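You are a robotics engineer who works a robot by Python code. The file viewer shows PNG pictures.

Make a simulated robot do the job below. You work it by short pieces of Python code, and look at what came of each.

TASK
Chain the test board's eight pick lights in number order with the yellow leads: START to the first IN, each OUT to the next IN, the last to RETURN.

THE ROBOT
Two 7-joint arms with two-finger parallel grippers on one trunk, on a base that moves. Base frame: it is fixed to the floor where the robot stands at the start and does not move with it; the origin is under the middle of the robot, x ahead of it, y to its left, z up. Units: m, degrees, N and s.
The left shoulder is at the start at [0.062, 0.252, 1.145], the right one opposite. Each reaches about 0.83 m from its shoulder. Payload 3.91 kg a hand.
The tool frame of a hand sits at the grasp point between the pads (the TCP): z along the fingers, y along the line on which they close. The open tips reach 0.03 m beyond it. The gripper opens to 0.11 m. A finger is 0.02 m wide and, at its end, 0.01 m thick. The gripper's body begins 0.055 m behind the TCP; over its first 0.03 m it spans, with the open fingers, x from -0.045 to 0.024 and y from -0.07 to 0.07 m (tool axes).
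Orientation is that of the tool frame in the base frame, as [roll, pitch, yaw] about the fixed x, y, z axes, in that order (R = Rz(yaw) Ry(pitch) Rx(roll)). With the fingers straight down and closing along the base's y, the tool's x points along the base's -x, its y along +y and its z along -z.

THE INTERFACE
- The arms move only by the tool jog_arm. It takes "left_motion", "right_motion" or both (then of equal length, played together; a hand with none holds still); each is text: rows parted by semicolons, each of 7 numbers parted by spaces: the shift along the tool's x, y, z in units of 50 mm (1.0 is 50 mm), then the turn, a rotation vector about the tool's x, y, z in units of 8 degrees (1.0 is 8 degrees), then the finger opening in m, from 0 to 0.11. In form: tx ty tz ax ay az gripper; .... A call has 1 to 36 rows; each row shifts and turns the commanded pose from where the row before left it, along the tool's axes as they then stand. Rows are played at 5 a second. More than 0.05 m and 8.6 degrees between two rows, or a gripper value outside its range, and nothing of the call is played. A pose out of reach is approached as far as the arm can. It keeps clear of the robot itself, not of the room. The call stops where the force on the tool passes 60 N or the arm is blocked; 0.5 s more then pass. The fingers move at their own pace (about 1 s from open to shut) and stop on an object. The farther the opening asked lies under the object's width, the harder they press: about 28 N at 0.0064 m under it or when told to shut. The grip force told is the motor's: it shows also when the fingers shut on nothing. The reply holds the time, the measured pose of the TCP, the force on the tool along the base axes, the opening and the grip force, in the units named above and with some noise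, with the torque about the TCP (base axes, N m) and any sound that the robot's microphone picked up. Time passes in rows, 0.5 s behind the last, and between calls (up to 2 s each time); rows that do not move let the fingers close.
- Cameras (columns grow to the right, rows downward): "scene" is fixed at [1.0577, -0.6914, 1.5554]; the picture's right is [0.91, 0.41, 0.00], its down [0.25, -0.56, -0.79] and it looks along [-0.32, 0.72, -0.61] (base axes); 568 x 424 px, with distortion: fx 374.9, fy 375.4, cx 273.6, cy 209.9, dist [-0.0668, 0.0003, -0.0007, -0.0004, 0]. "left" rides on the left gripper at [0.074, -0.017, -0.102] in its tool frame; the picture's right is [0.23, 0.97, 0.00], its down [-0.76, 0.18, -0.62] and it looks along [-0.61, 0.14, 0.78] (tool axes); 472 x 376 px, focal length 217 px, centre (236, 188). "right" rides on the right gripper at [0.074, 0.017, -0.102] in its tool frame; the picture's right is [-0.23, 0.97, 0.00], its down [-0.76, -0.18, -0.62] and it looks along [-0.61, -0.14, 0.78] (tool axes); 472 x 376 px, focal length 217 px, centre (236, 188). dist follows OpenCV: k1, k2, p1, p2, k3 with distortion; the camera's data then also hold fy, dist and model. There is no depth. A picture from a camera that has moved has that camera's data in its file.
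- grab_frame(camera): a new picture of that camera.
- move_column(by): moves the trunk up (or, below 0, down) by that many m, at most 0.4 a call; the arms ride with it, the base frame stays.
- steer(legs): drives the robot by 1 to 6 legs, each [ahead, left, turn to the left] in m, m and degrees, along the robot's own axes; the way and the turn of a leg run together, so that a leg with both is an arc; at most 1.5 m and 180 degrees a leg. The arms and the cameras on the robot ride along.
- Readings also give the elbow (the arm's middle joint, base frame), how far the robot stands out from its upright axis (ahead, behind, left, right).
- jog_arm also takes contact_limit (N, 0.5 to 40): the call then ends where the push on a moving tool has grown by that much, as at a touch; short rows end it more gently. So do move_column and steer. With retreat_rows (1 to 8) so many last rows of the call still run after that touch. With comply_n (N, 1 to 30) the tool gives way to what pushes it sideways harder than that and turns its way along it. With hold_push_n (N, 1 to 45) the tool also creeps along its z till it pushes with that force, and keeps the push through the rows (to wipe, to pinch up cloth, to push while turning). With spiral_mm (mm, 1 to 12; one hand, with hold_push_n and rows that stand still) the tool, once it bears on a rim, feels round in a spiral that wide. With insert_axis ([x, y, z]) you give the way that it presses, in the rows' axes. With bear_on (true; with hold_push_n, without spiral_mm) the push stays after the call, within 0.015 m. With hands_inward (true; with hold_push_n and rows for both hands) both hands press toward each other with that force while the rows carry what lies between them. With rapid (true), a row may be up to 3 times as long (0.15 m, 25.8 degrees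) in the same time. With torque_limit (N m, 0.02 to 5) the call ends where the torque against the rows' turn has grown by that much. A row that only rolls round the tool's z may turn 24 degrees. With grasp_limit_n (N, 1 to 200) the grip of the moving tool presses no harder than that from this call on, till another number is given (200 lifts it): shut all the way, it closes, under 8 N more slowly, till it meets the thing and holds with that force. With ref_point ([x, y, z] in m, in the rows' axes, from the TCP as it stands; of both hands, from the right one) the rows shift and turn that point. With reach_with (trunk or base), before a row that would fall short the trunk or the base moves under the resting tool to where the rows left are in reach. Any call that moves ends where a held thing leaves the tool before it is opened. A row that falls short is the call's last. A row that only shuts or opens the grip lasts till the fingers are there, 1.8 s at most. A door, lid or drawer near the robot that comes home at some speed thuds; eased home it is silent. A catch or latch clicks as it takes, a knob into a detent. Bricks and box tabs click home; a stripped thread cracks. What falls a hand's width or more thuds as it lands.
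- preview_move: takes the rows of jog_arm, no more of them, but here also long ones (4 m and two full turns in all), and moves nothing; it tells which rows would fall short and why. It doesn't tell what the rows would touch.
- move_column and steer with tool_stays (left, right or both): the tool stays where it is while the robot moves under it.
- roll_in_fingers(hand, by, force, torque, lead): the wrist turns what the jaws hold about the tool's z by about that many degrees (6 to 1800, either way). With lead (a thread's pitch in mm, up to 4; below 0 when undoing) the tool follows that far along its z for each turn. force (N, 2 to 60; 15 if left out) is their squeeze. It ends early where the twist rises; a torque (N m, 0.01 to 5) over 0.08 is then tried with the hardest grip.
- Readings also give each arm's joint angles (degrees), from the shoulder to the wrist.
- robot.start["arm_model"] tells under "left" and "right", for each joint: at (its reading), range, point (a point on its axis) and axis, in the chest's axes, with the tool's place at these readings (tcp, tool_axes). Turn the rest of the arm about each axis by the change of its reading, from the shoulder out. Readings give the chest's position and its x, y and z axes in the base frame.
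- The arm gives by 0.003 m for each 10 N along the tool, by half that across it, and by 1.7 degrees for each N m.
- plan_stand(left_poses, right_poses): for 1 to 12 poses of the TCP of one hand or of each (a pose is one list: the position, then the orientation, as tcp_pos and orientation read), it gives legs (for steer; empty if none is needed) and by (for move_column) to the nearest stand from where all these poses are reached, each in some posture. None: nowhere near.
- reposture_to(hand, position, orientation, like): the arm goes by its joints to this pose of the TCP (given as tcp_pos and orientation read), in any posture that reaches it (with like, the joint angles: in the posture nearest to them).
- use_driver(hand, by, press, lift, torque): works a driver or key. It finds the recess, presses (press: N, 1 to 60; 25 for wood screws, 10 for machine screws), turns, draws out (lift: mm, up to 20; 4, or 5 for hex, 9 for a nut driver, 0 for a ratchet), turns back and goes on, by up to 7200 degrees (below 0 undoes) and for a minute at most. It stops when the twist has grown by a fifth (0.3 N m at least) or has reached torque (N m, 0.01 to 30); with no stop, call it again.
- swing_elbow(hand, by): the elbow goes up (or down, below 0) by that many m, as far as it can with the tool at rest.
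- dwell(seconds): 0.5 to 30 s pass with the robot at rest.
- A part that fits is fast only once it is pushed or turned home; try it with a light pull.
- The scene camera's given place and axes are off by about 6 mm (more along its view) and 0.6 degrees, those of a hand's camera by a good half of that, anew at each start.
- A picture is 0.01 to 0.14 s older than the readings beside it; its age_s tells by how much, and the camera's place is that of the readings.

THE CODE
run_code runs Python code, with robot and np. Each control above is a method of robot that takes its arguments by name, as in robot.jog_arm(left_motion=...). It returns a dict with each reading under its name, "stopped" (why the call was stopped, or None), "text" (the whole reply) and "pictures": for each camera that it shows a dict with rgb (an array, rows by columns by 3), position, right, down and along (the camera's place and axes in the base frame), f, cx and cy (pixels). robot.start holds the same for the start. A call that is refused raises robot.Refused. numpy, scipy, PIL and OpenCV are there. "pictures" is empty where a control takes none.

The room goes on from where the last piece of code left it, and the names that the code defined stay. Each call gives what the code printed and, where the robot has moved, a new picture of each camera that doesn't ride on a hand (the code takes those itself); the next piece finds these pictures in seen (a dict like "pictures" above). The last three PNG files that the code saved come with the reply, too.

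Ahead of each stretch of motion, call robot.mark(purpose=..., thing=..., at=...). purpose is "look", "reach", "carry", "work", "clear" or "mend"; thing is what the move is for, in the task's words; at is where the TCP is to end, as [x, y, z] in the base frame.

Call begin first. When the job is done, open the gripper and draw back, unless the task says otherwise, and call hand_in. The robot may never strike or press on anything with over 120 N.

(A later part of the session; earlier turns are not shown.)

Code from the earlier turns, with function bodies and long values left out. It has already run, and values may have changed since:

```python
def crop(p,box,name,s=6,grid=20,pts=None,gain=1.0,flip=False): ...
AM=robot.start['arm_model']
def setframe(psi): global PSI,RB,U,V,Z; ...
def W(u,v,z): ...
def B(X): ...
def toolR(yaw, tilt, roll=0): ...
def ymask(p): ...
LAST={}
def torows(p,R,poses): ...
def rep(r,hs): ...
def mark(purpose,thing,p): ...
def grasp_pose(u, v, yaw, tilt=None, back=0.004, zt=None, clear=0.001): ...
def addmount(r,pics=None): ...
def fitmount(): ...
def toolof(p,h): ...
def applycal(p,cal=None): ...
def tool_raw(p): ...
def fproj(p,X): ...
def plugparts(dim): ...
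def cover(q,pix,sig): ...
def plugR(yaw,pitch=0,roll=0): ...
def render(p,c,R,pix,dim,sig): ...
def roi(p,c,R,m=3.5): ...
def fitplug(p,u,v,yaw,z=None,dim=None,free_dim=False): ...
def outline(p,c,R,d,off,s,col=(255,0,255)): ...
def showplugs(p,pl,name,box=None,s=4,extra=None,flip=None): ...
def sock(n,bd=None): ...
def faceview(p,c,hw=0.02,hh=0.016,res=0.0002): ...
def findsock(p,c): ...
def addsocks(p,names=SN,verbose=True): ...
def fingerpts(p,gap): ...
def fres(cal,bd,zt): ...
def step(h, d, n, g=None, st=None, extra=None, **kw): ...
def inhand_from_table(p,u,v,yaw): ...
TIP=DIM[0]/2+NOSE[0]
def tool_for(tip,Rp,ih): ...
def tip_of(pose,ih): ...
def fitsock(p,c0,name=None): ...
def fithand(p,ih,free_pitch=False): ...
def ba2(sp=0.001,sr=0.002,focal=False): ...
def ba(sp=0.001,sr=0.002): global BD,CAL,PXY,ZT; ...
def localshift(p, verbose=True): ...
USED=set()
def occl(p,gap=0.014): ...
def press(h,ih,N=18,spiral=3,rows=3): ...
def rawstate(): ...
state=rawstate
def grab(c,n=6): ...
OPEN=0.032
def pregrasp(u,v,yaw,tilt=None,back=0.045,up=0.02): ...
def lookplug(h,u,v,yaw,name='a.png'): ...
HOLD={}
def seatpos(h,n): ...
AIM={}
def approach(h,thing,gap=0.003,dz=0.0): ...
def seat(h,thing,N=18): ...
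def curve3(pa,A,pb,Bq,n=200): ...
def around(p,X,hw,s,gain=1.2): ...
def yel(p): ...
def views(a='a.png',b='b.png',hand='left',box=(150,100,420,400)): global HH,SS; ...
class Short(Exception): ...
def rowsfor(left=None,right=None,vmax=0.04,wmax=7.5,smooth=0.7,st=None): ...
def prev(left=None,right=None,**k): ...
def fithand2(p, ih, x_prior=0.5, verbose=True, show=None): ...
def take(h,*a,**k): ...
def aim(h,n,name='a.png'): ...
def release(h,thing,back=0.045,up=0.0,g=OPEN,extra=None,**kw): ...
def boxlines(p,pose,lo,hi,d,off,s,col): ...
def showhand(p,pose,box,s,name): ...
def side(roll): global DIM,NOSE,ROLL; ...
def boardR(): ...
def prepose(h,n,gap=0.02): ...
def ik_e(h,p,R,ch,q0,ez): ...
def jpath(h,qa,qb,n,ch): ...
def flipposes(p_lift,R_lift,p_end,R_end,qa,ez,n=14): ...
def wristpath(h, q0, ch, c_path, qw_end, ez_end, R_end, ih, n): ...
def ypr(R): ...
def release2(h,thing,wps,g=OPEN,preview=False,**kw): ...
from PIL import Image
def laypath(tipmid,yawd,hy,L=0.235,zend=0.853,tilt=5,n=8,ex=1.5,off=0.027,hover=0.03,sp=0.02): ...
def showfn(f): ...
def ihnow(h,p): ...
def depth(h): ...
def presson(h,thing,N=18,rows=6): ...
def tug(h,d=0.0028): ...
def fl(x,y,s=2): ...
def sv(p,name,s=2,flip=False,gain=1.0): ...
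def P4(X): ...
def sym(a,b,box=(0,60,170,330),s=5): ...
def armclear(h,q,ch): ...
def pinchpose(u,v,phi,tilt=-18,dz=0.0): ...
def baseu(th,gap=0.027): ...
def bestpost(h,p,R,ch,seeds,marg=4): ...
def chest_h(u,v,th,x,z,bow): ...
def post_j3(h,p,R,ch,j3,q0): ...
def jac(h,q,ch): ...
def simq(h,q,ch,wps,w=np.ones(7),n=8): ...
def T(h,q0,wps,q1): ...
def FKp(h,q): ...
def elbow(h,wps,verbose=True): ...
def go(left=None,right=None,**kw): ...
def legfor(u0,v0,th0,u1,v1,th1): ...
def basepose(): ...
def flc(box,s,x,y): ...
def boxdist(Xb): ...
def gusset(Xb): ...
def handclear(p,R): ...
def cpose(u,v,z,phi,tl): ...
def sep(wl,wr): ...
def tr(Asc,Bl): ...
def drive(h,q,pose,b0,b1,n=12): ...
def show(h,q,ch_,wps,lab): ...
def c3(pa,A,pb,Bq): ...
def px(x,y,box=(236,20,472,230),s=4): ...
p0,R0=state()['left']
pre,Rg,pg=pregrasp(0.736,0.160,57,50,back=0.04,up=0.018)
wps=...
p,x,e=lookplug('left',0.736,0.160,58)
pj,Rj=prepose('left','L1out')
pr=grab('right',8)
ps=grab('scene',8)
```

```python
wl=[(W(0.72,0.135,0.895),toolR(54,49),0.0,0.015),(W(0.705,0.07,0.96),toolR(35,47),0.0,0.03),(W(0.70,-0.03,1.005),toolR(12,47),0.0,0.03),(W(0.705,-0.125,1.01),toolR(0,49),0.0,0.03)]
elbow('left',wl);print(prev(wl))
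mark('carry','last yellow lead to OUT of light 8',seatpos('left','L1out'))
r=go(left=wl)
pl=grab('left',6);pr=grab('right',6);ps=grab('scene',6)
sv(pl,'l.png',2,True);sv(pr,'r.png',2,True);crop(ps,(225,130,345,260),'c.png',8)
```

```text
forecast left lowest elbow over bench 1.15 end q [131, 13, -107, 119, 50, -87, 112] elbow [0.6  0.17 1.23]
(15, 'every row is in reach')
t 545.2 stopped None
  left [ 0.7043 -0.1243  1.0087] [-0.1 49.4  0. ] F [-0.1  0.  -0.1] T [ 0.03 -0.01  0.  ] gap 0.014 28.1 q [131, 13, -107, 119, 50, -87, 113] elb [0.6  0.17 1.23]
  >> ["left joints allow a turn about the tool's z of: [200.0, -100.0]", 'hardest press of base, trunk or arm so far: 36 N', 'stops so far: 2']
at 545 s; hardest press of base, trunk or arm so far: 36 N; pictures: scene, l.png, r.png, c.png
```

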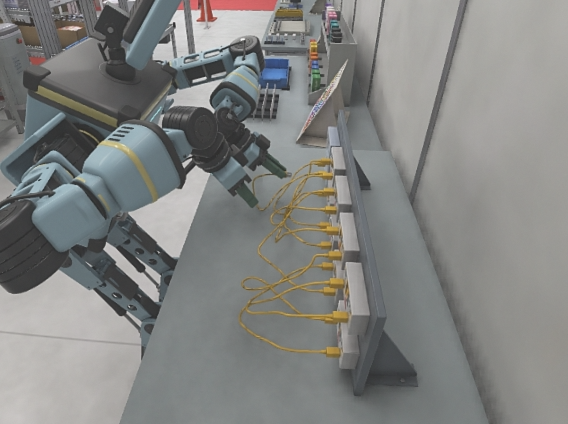

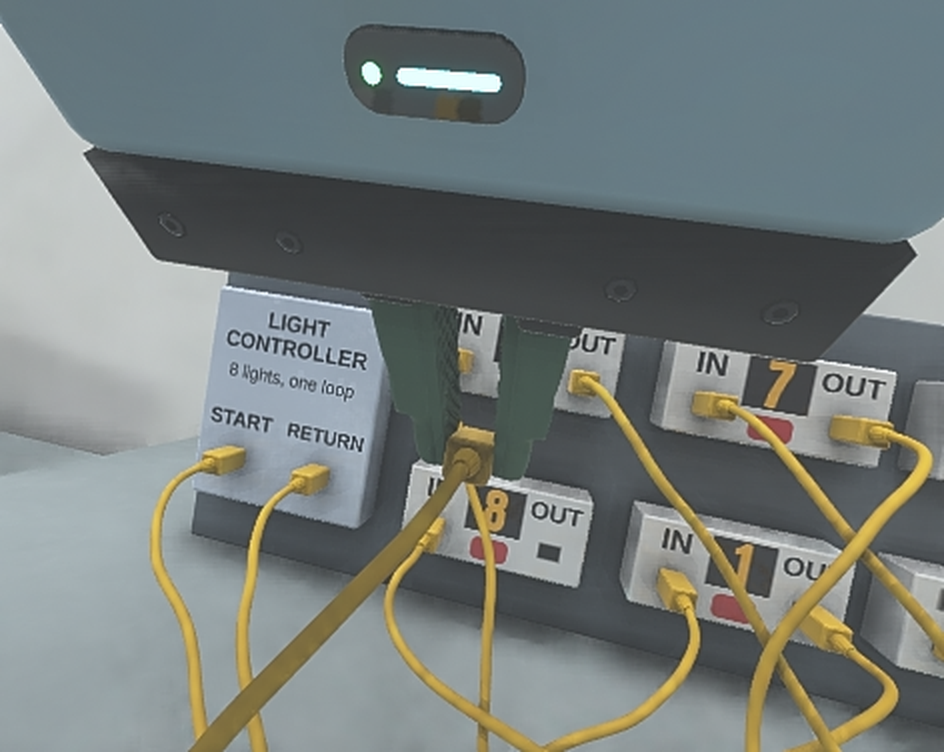

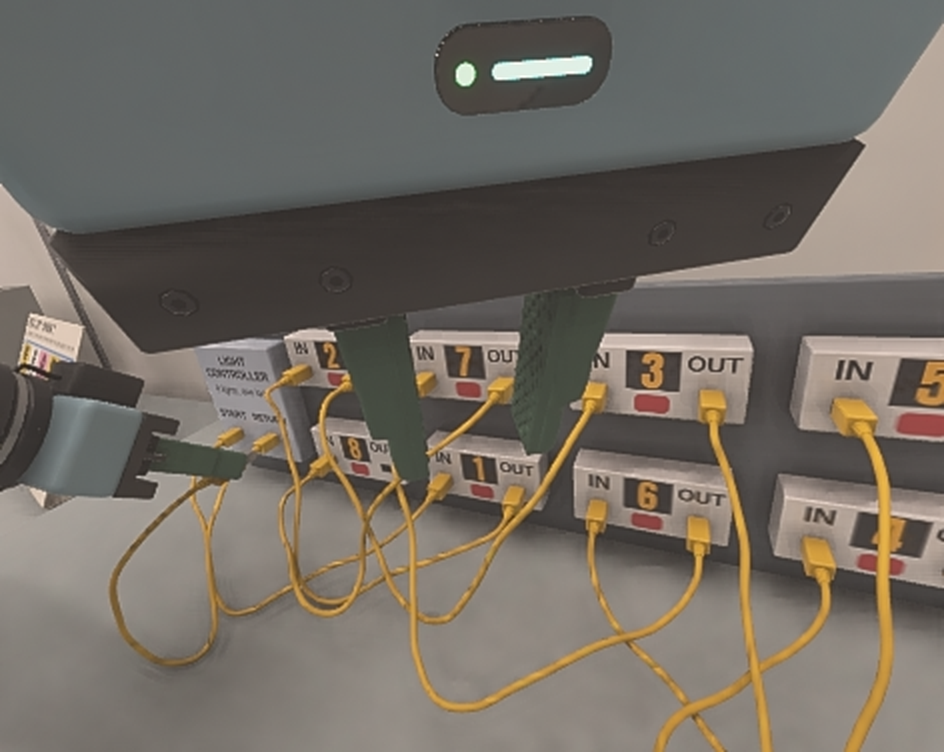

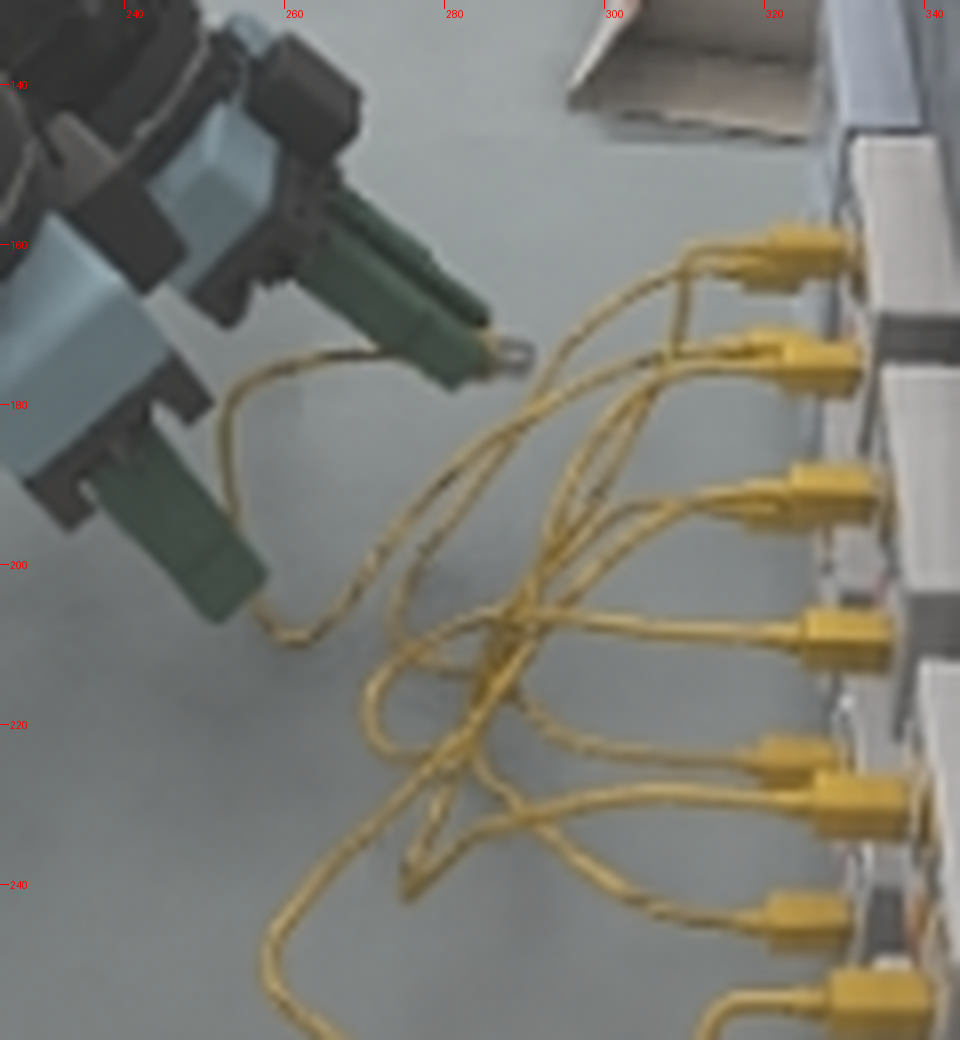

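```python
print('link2 up',c3(pl,[(475,492),(487,530),(490,580),(487,640),(484,700),(483,745)],pr,[(285,380),(268,390),(278,420),(290,460),(297,500),(294,550),(297,585),(315,603),(345,598),(380,580)]))
print('link3 up',c3(pl,[(595,388),(625,430),(660,480),(700,532),(740,595),(775,660),(820,735)],pr,[(340,387),(325,405),(322,440),(340,475),(360,505),(378,550),(398,597),(430,620)]))
print('C left',c3(pl,[(415,560),(392,595),(400,645),(445,692),(495,725),(540,748)],pr,[(310,473),(288,490),(281,520),(290,555),(298,590),(325,613),(352,600),(363,565)]))
print('C right',c3(pl,[(752,745),(762,680),(800,615),(850,560),(900,500),(925,455)],pr,[(325,613),(352,600),(363,565),(366,520),(395,482),(440,445),(490,402)]))
print('link1 right',c3(pl,[(690,610),(692,650),(660,700),(610,730),(560,746)],pr,[(432,497),(415,518),(380,545),(330,565),(285,590),(240,612)]))
print('link7 up',c3(pl,[(735,410),(780,455),(830,520),(880,580),(930,640)],pr,[(418,385),(400,400),(392,440),(398,480),(413,530),(414,600),(420,670),(450,708)]))
```

```text
link2 up [[[0.783, -0.122, 0.957]], [[0.774, -0.131, 0.944]], [[0.767, -0.137, 0.926]], [[0.755, -0.14, 0.907]], [[0.744, -0.143, 0.89]], [[0.738, -0.145, 0.878]]]
link3 up [[[0.808, -0.171, 1.015]], [[0.777, -0.183, 1.0]], [[0.764, -0.197, 0.983]], [[0.756, -0.212, 0.968]], [[0.752, -0.228, 0.95]], [[0.744, -0.239, 0.933]], [[0.736, -0.252, 0.916]]]
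C left [[[0.797, -0.097, 0.911]], [[0.786, -0.09, 0.896]], [[0.767, -0.102, 0.886]], [[0.749, -0.127, 0.885]], [[0.735, -0.148, 0.89]], [[0.724, -0.163, 0.896]]]
C right [[[0.734, -0.232, 0.908]], [[0.74, -0.234, 0.927]], [[0.742, -0.243, 0.951]], [[0.749, -0.259, 0.972]], [[0.766, -0.284, 0.993]], [[0.79, -0.308, 1.011]]]
link1 right [[[0.826, -0.244, 0.906]], [[0.8, -0.237, 0.899]], [[0.774, -0.217, 0.888]], [[0.756, -0.194, 0.883]], [[0.755, -0.176, 0.872]]]
link7 up [[[0.816, -0.242, 1.016]], [[0.784, -0.249, 1.001]], [[0.764, -0.26, 0.981]], [[0.751, -0.272, 0.966]], [[0.742, -0.282, 0.954]]]
at 545 s; hardest press of base, trunk or arm so far: 36 N; pictures: none, as the robot has not moved
```

```python
pj,Rj=prepose('left','L1out'); pj=pj-Z*0.003
wl=[(W(0.715,-0.168,0.99),Rj,0.0,0.025),(W(0.762,-0.172,0.945),Rj,0.0,0.02),(pj,Rj,0.0,0.012)]
elbow('left',wl);print(prev(wl))
r=go(left=wl,smooth=0.5)
p=aim('left','L1out','a.png');print(AIM['leftok'])
sv(p,'l.png',2,True)
pr=grab('right',6);crop(pr,(236,20,472,230),'r.png',4,flip=True)
```

```text
forecast left lowest elbow over bench 1.17 end q [121, 3, -114, 94, 41, -74, 107] elbow [0.61 0.11 1.17]
(12, 'every row is in reach')
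t 547.6 stopped None
  left [ 0.7928 -0.167   0.9224] [ 0.1 49.9  0.1] F [-0.9  0.1  0.3] T [-0.    0.02 -0.02] gap 0.014 28.1 q [120, 4, -113, 94, 41, -74, 107] elb [0.61 0.12 1.16]
  >> ["left joints allow a turn about the tool's z of: [110.0, -130.0]", 'hardest press of base, trunk or arm so far: 36 N', 'stops so far: 2']
in hand: table [-0.01 -0.26  0.36 -1.19] now [-0.01 -0.36  0.29 -2.21]
socket shift v,z mm [-0.03  0.02] sd [0.08 0.08] rms 0.044 hi/lo 139 50
tip - socket [-0.0212  0.0015 -0.0039] socket - model [-0. -0.  0.]
True
at 548 s; hardest press of base, trunk or arm so far: 36 N; pictures: scene, a.png, l.png, r.png
```

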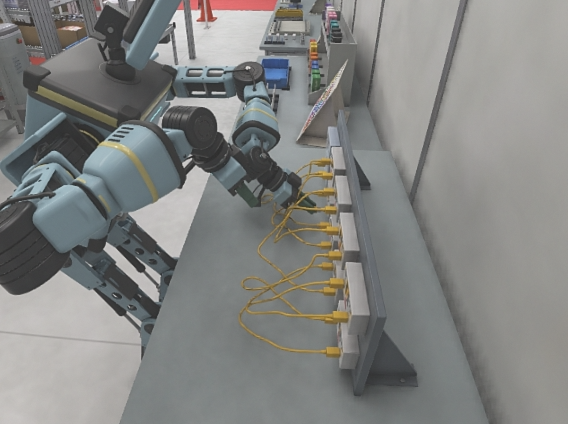

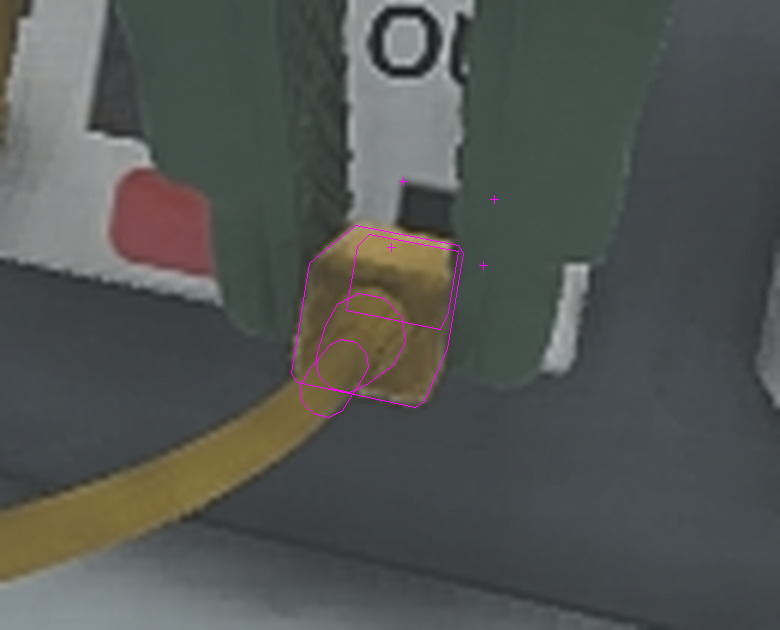

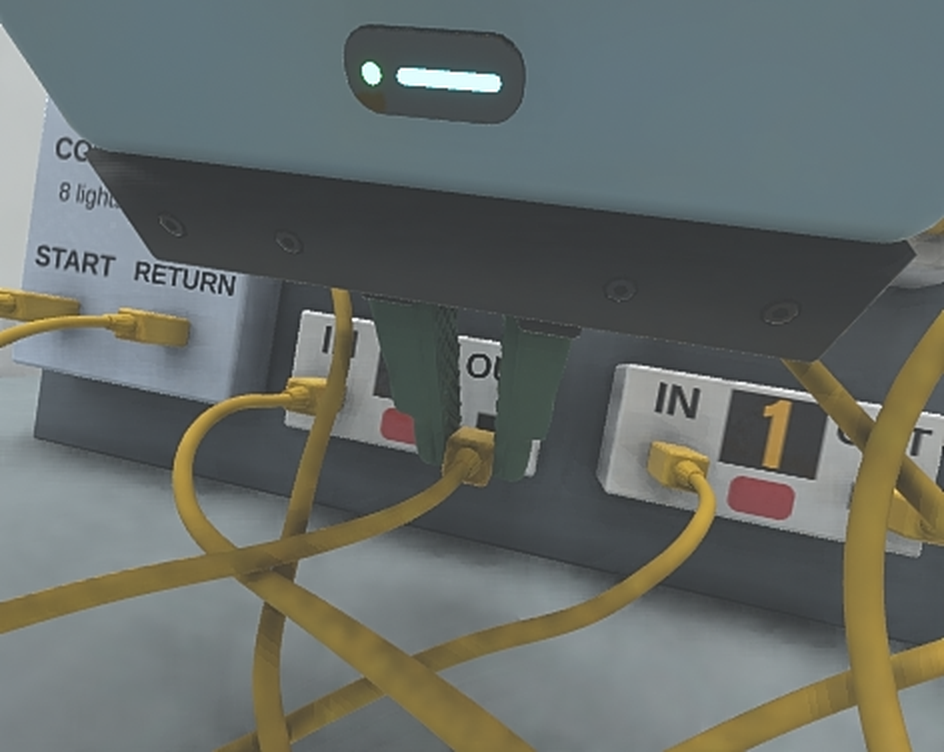

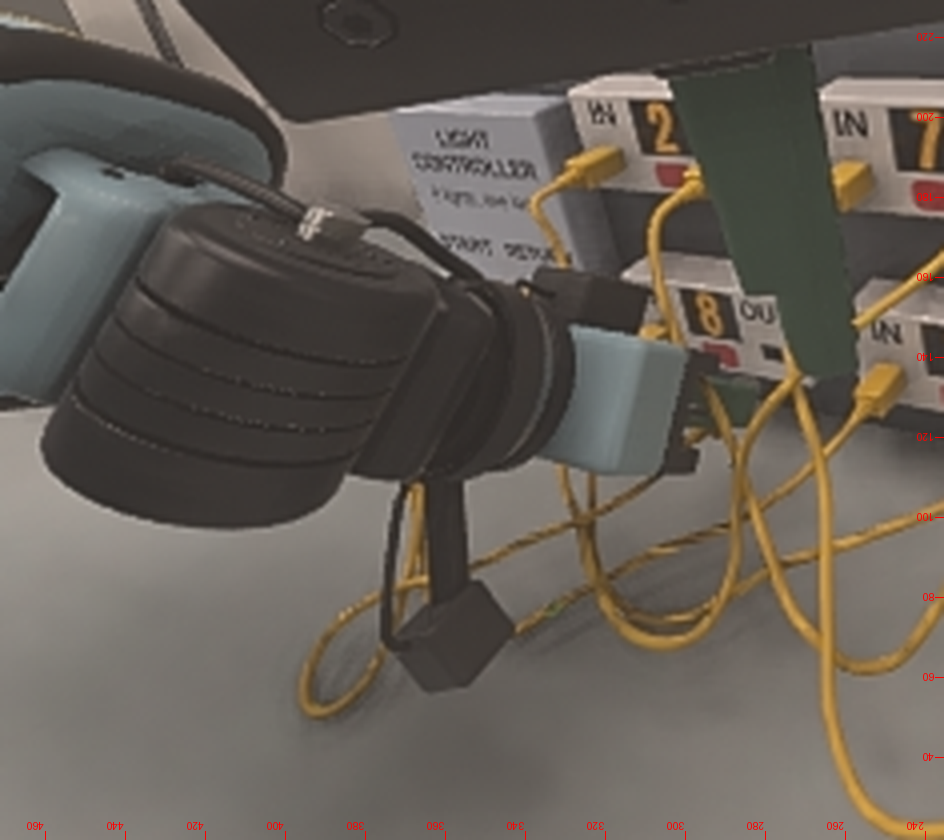

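```python
e=approach('left','last yellow lead into OUT of light 8')
if np.hypot(e[1],e[2])<0.002:
    ok=seat('left','last yellow lead into OUT of light 8');print('ok',ok)
p=grab('left',4);sv(p,'l.png',2,True)
pr=grab('right',8);crop(pr,(236,20,472,230),'r.png',4,flip=True)
ps=grab('scene',6);crop(ps,(255,140,355,260),'c.png',8)
```

```text
t 548.8 stopped None
  left [ 0.8142 -0.1673  0.9282] [-0.6 48.7 -0.2] F [-0.6 -1.1 -0.4] T [ 0.02 -0.08 -0.05] gap 0.014 28.1 q [121, 3, -113, 90, 44, -71, 104] elb [0.61 0.11 1.17]
  >> ["left joints allow a turn about the tool's z of: [120.0, -130.0]", 'hardest press of base, trunk or arm so far: 36 N', 'stops so far: 2']
tip - socket [-0.0014  0.0004  0.0005]
t 552.9 stopped stopped in row 3 (left hand): it sank and bears again, or is held from two sides; the commanded pose is now the measured one
  left [ 0.827  -0.1693  0.9291] [ 0.  46.3  0.1] F [-2.   0.7  0.2] T [ 0.02 -0.19 -0.01] gap 0.014 27.8 q [121, 3, -111, 85, 47, -69, 99] elb [0.61 0.11 1.16]
  >> ["left joints allow a turn about the tool's z of: [140.0, -130.0]", 'the left tool went since the first touch: [0.0092, 0.0029, 0.0013]', 'heard: snap', 'hardest press of base, trunk or arm so far: 36 N', 'stops so far: 2', 'stopped in row 3 (left hand): it sank and bears again, or is held from two sides; the commanded pose is now the measured one']
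seated tip - socket [ 0.011   0.0006 -0.0001]
t 553.8 stopped None
  left [ 0.8269 -0.1694  0.9289] [ 0.1 46.6  0.1] F [1.8 0.6 2.2] T [ 0.02 -0.29 -0.02] gap 0.014 27.8 q [121, 3, -111, 85, 47, -69, 99] elb [0.61 0.11 1.17]
  >> ["left joints allow a turn about the tool's z of: [140.0, -130.0]", 'hardest press of base, trunk or arm so far: 36 N', 'stops so far: 2']
after pull [ 0.0108  0.0004 -0.0003]
ok True
at 554 s; hardest press of base, trunk or arm so far: 36 N; pictures: scene, l.png, r.png, c.png
```

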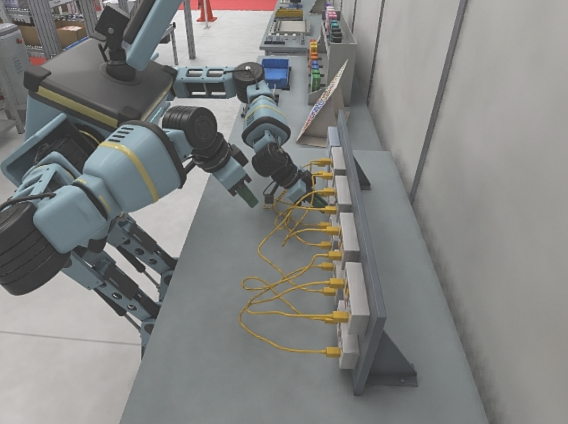

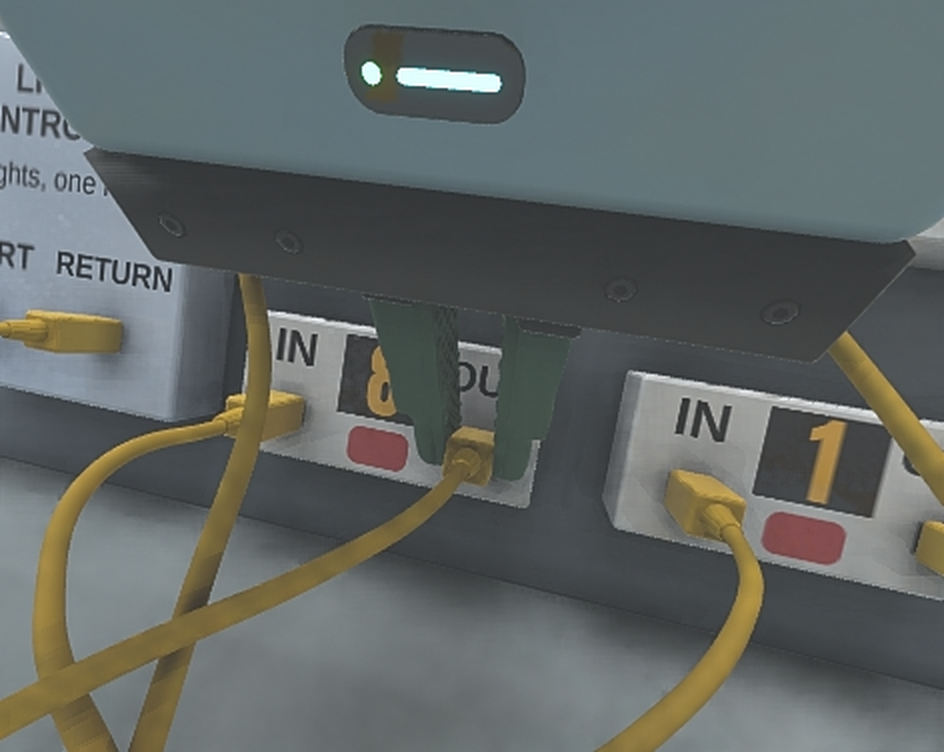

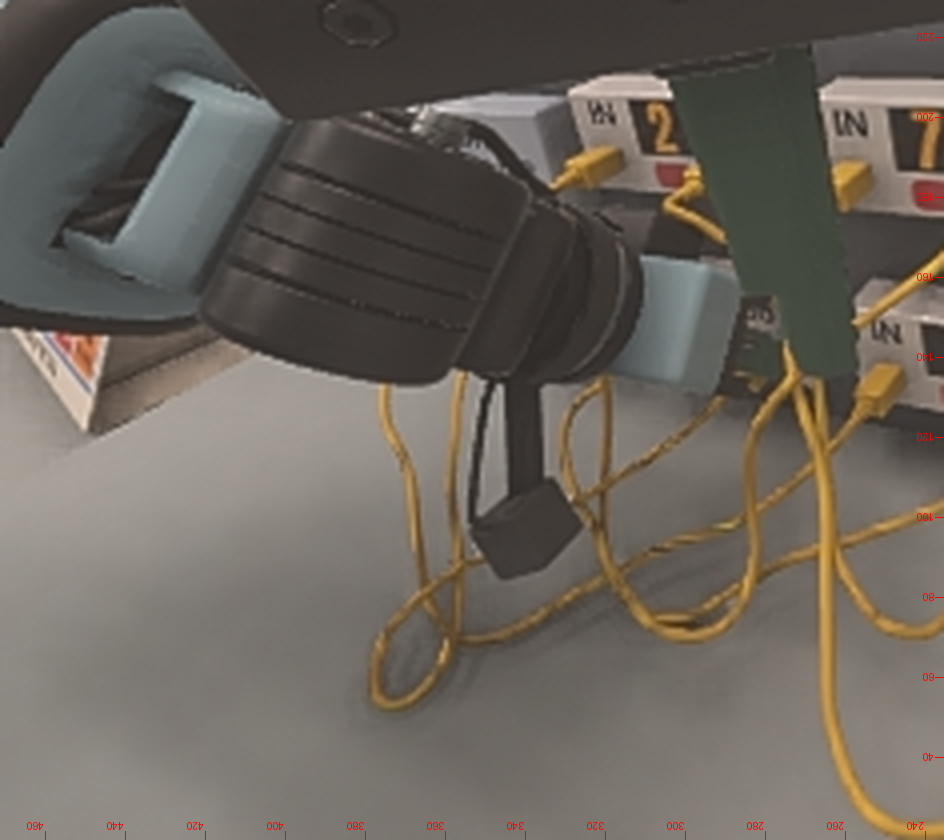

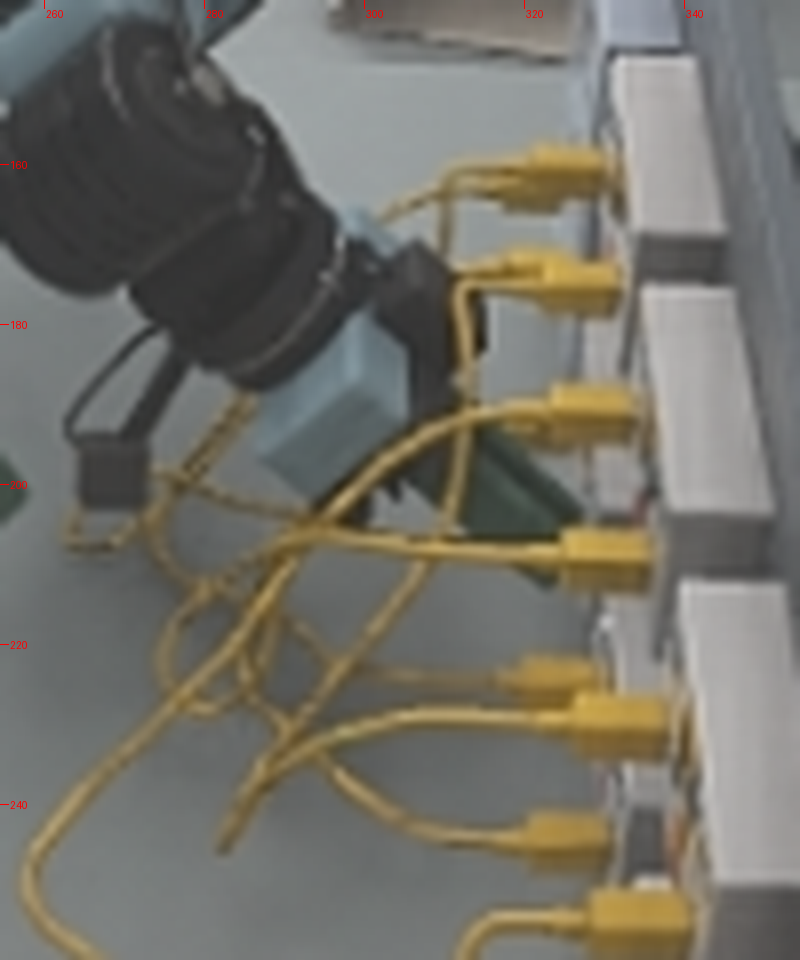

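```python
p0,R0=state()['left']
wps=[(p0-R0[:,2]*0.045,R0,OPEN,0.015),(p0-R0[:,2]*0.12+Z*0.005,R0,OPEN,0.03),(W(0.65,-0.10,1.08),toolR(0,36),0.06)]
elbow('left',wps)
r=release2('left','last yellow lead in OUT of light 8',wps)
pl=grab('left',8);pr=grab('right',8);ps=grab('scene',8)
sv(pl,'l.png',2,True);sv(pr,'r.png',2,True);crop(ps,(225,130,385,380),'c.png',5)
```

```text
forecast left lowest elbow over bench 1.17 end q [138, 19, -94, 124, 75, -91, 105] elbow [0.58 0.2  1.27]
t 557.3 stopped None
  left [ 0.6508 -0.1009  1.0821] [-0.1 35.3  0.1] F [-0.1 -0.3  0.3] T [-0.01 -0.02 -0.03] gap 0.0596 0.2 q [139, 20, -93, 124, 76, -90, 105] elb [0.58 0.2  1.27]
  >> ["left joints allow a turn about the tool's z of: [280.0, -70.0]", 'hardest press of base, trunk or arm so far: 36 N', 'stops so far: 2']
at 557 s; hardest press of base, trunk or arm so far: 36 N; pictures: scene, l.png, r.png, c.png
```

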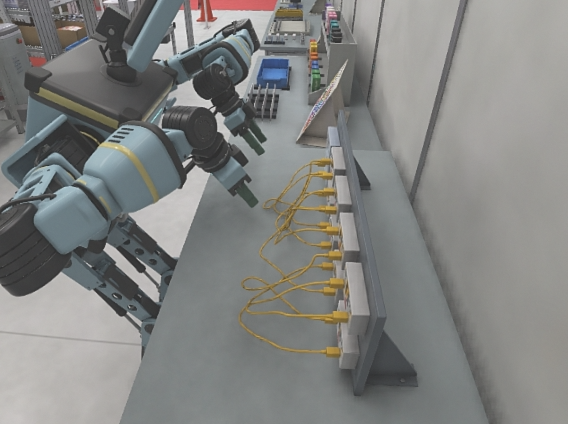

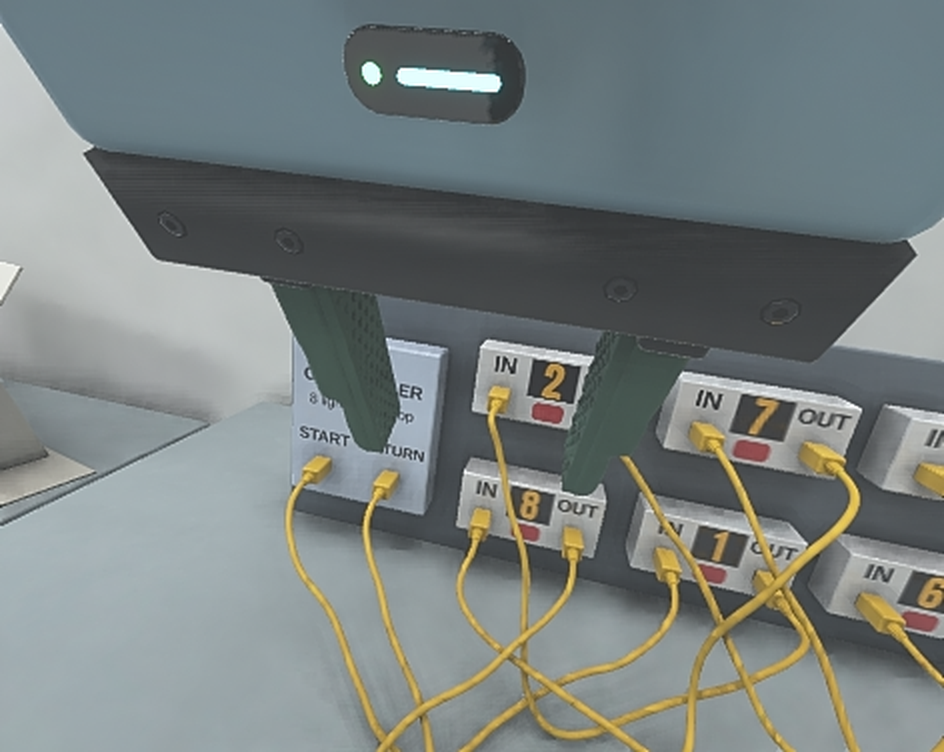

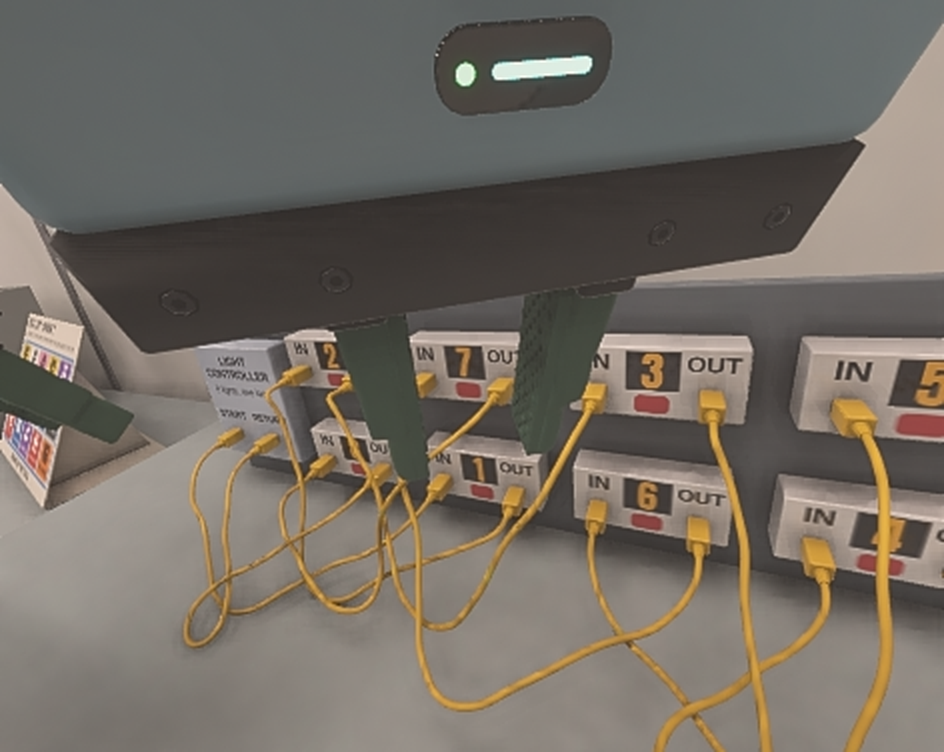

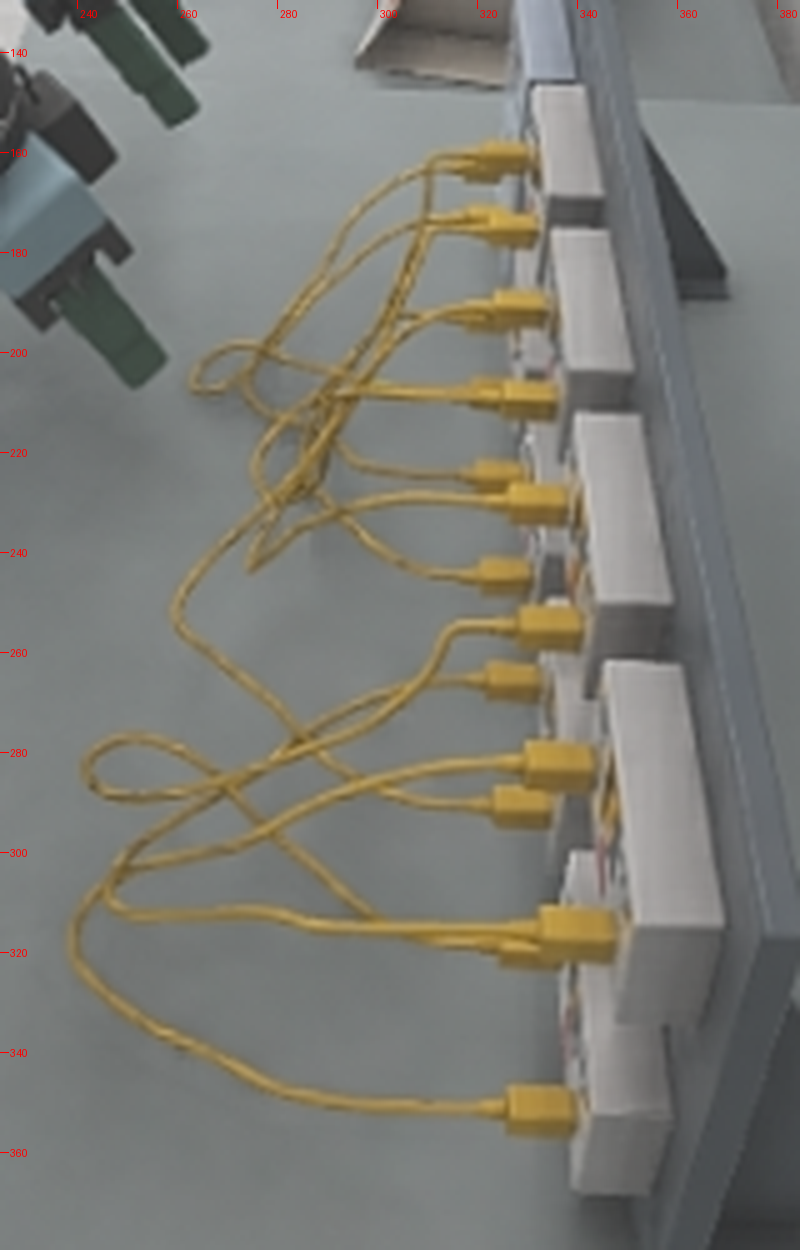

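```python
names=['START','RETURN']+[r_+str(i)+k for r_ in 'UL' for i in range(1,5) for k in ('in','out')]
Rp=boardR()
P=[(sock(n)+Rp[:,0]*(0.011-TIP),Rp) for n in names]
pl=grab('left',10);pr=grab('right',10);ps=grab('scene',12)
showplugs(ps,P,'c.png',box=(305,150,360,365),s=7)
showplugs(pr,P,'r.png',box=(30,75,375,205),s=4)
showplugs(pl,P,'l.png',box=(0,50,335,200),s=4)
print(USED)
```

```text
{'L4out', 'START', 'L2out', 'U3in', 'L4in', 'U3out', 'L1in', 'U2in', 'L3in', 'L3out', 'U1in', 'U2out', 'RETURN', 'L1out', 'U4in', 'U1out', 'L2in', 'U4out'}
at 557 s; hardest press of base, trunk or arm so far: 36 N; pictures: c.png, r.png, l.png
```

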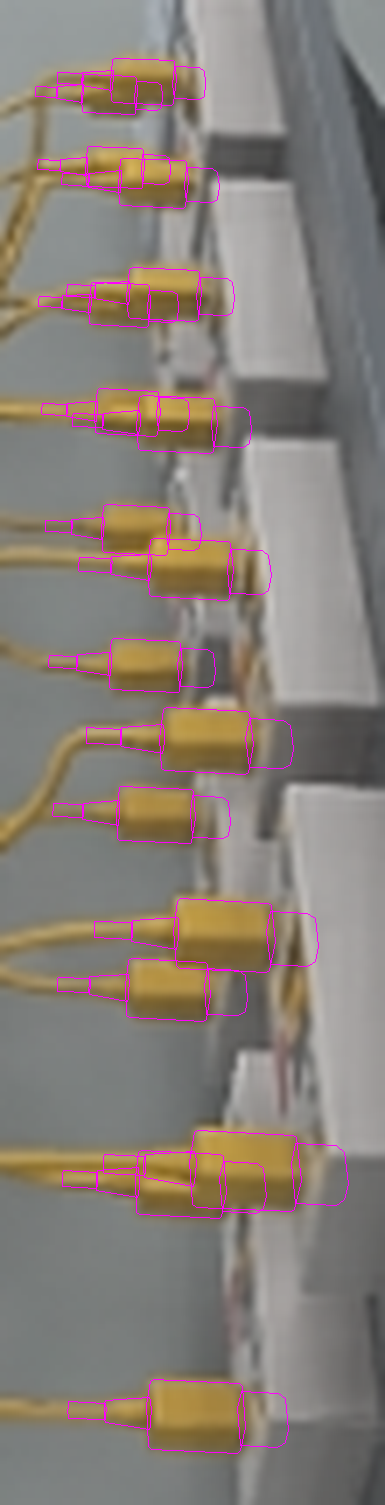

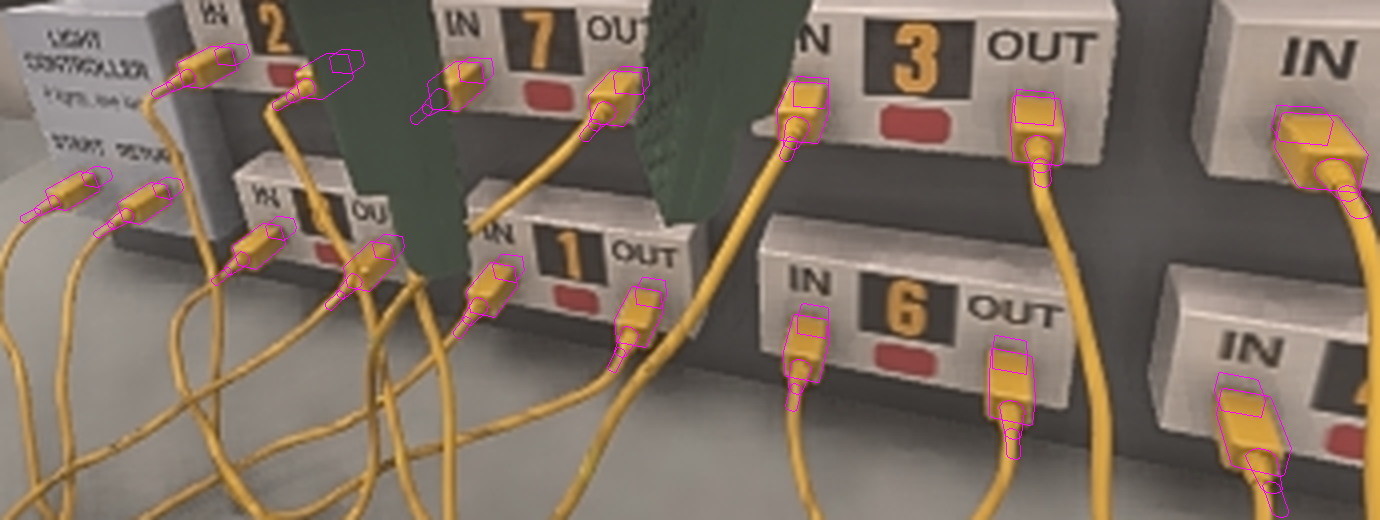

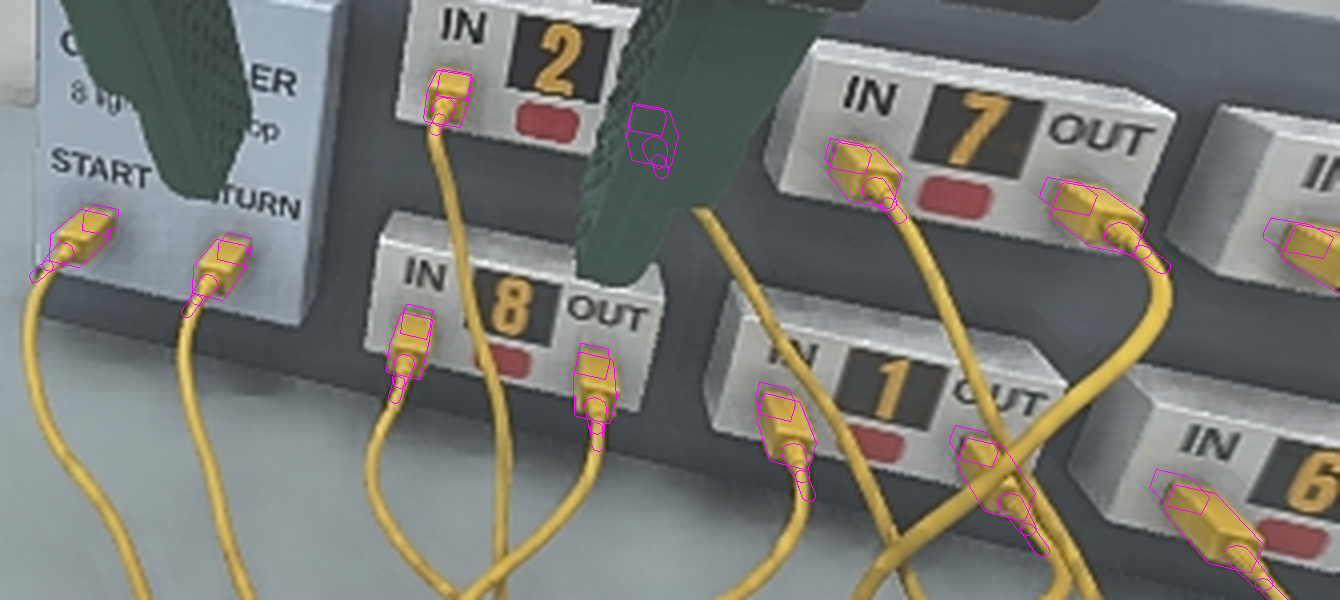

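```python
a=np.asarray(robot.start['pictures']['scene']['rgb']).astype(np.uint8);b=np.clip(ps['rgb'],0,255).astype(np.uint8)
Image.fromarray(np.hstack([a[:,170:470],b[:,170:470]])).resize((1200,848),Image.LANCZOS).save('cmp.png')
rep(LAST['r'],['left','right'])
```

```text
t 557.3 stopped None
  left [ 0.6508 -0.1009  1.0821] [-0.1 35.3  0.1] F [-0.1 -0.3  0.3] T [-0.01 -0.02 -0.03] gap 0.0596 0.2 q [139, 20, -93, 124, 76, -90, 105] elb [0.58 0.2  1.27]
  right [ 0.6492 -0.3902  1.1107] [35.2 29.7  0.2] F [-0.3  0.3  0.2] T [-0.02 -0.02  0.01] gap 0.0321 0.0 q [148, 71, -99, 129, -80, 73, -156] elb [ 0.39 -0.69  1.21]
  >> ["left joints allow a turn about the tool's z of: [280.0, -70.0]", 'hardest press of base, trunk or arm so far: 36 N', 'stops so far: 2']
at 557 s; hardest press of base, trunk or arm so far: 36 N; pictures: cmp.png
```

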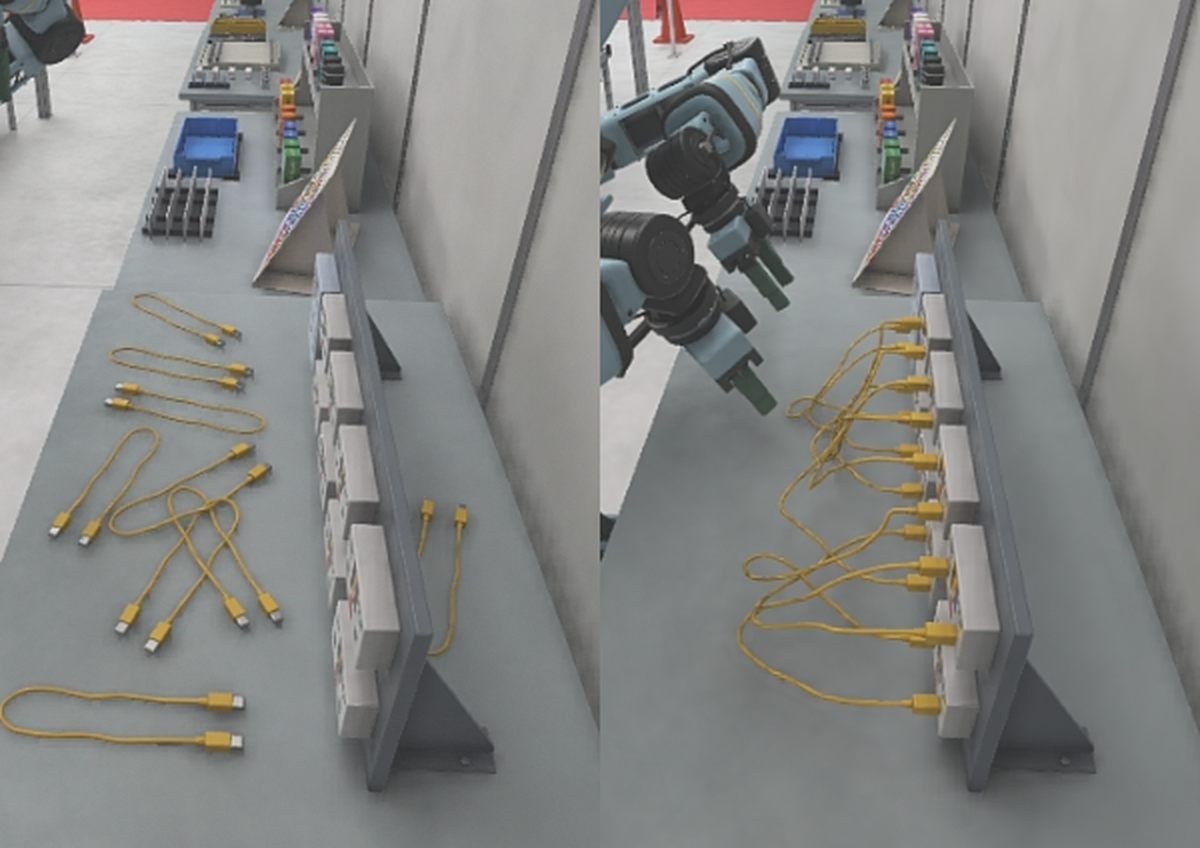

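Request:
hand_in()

```text
Handed in.
```

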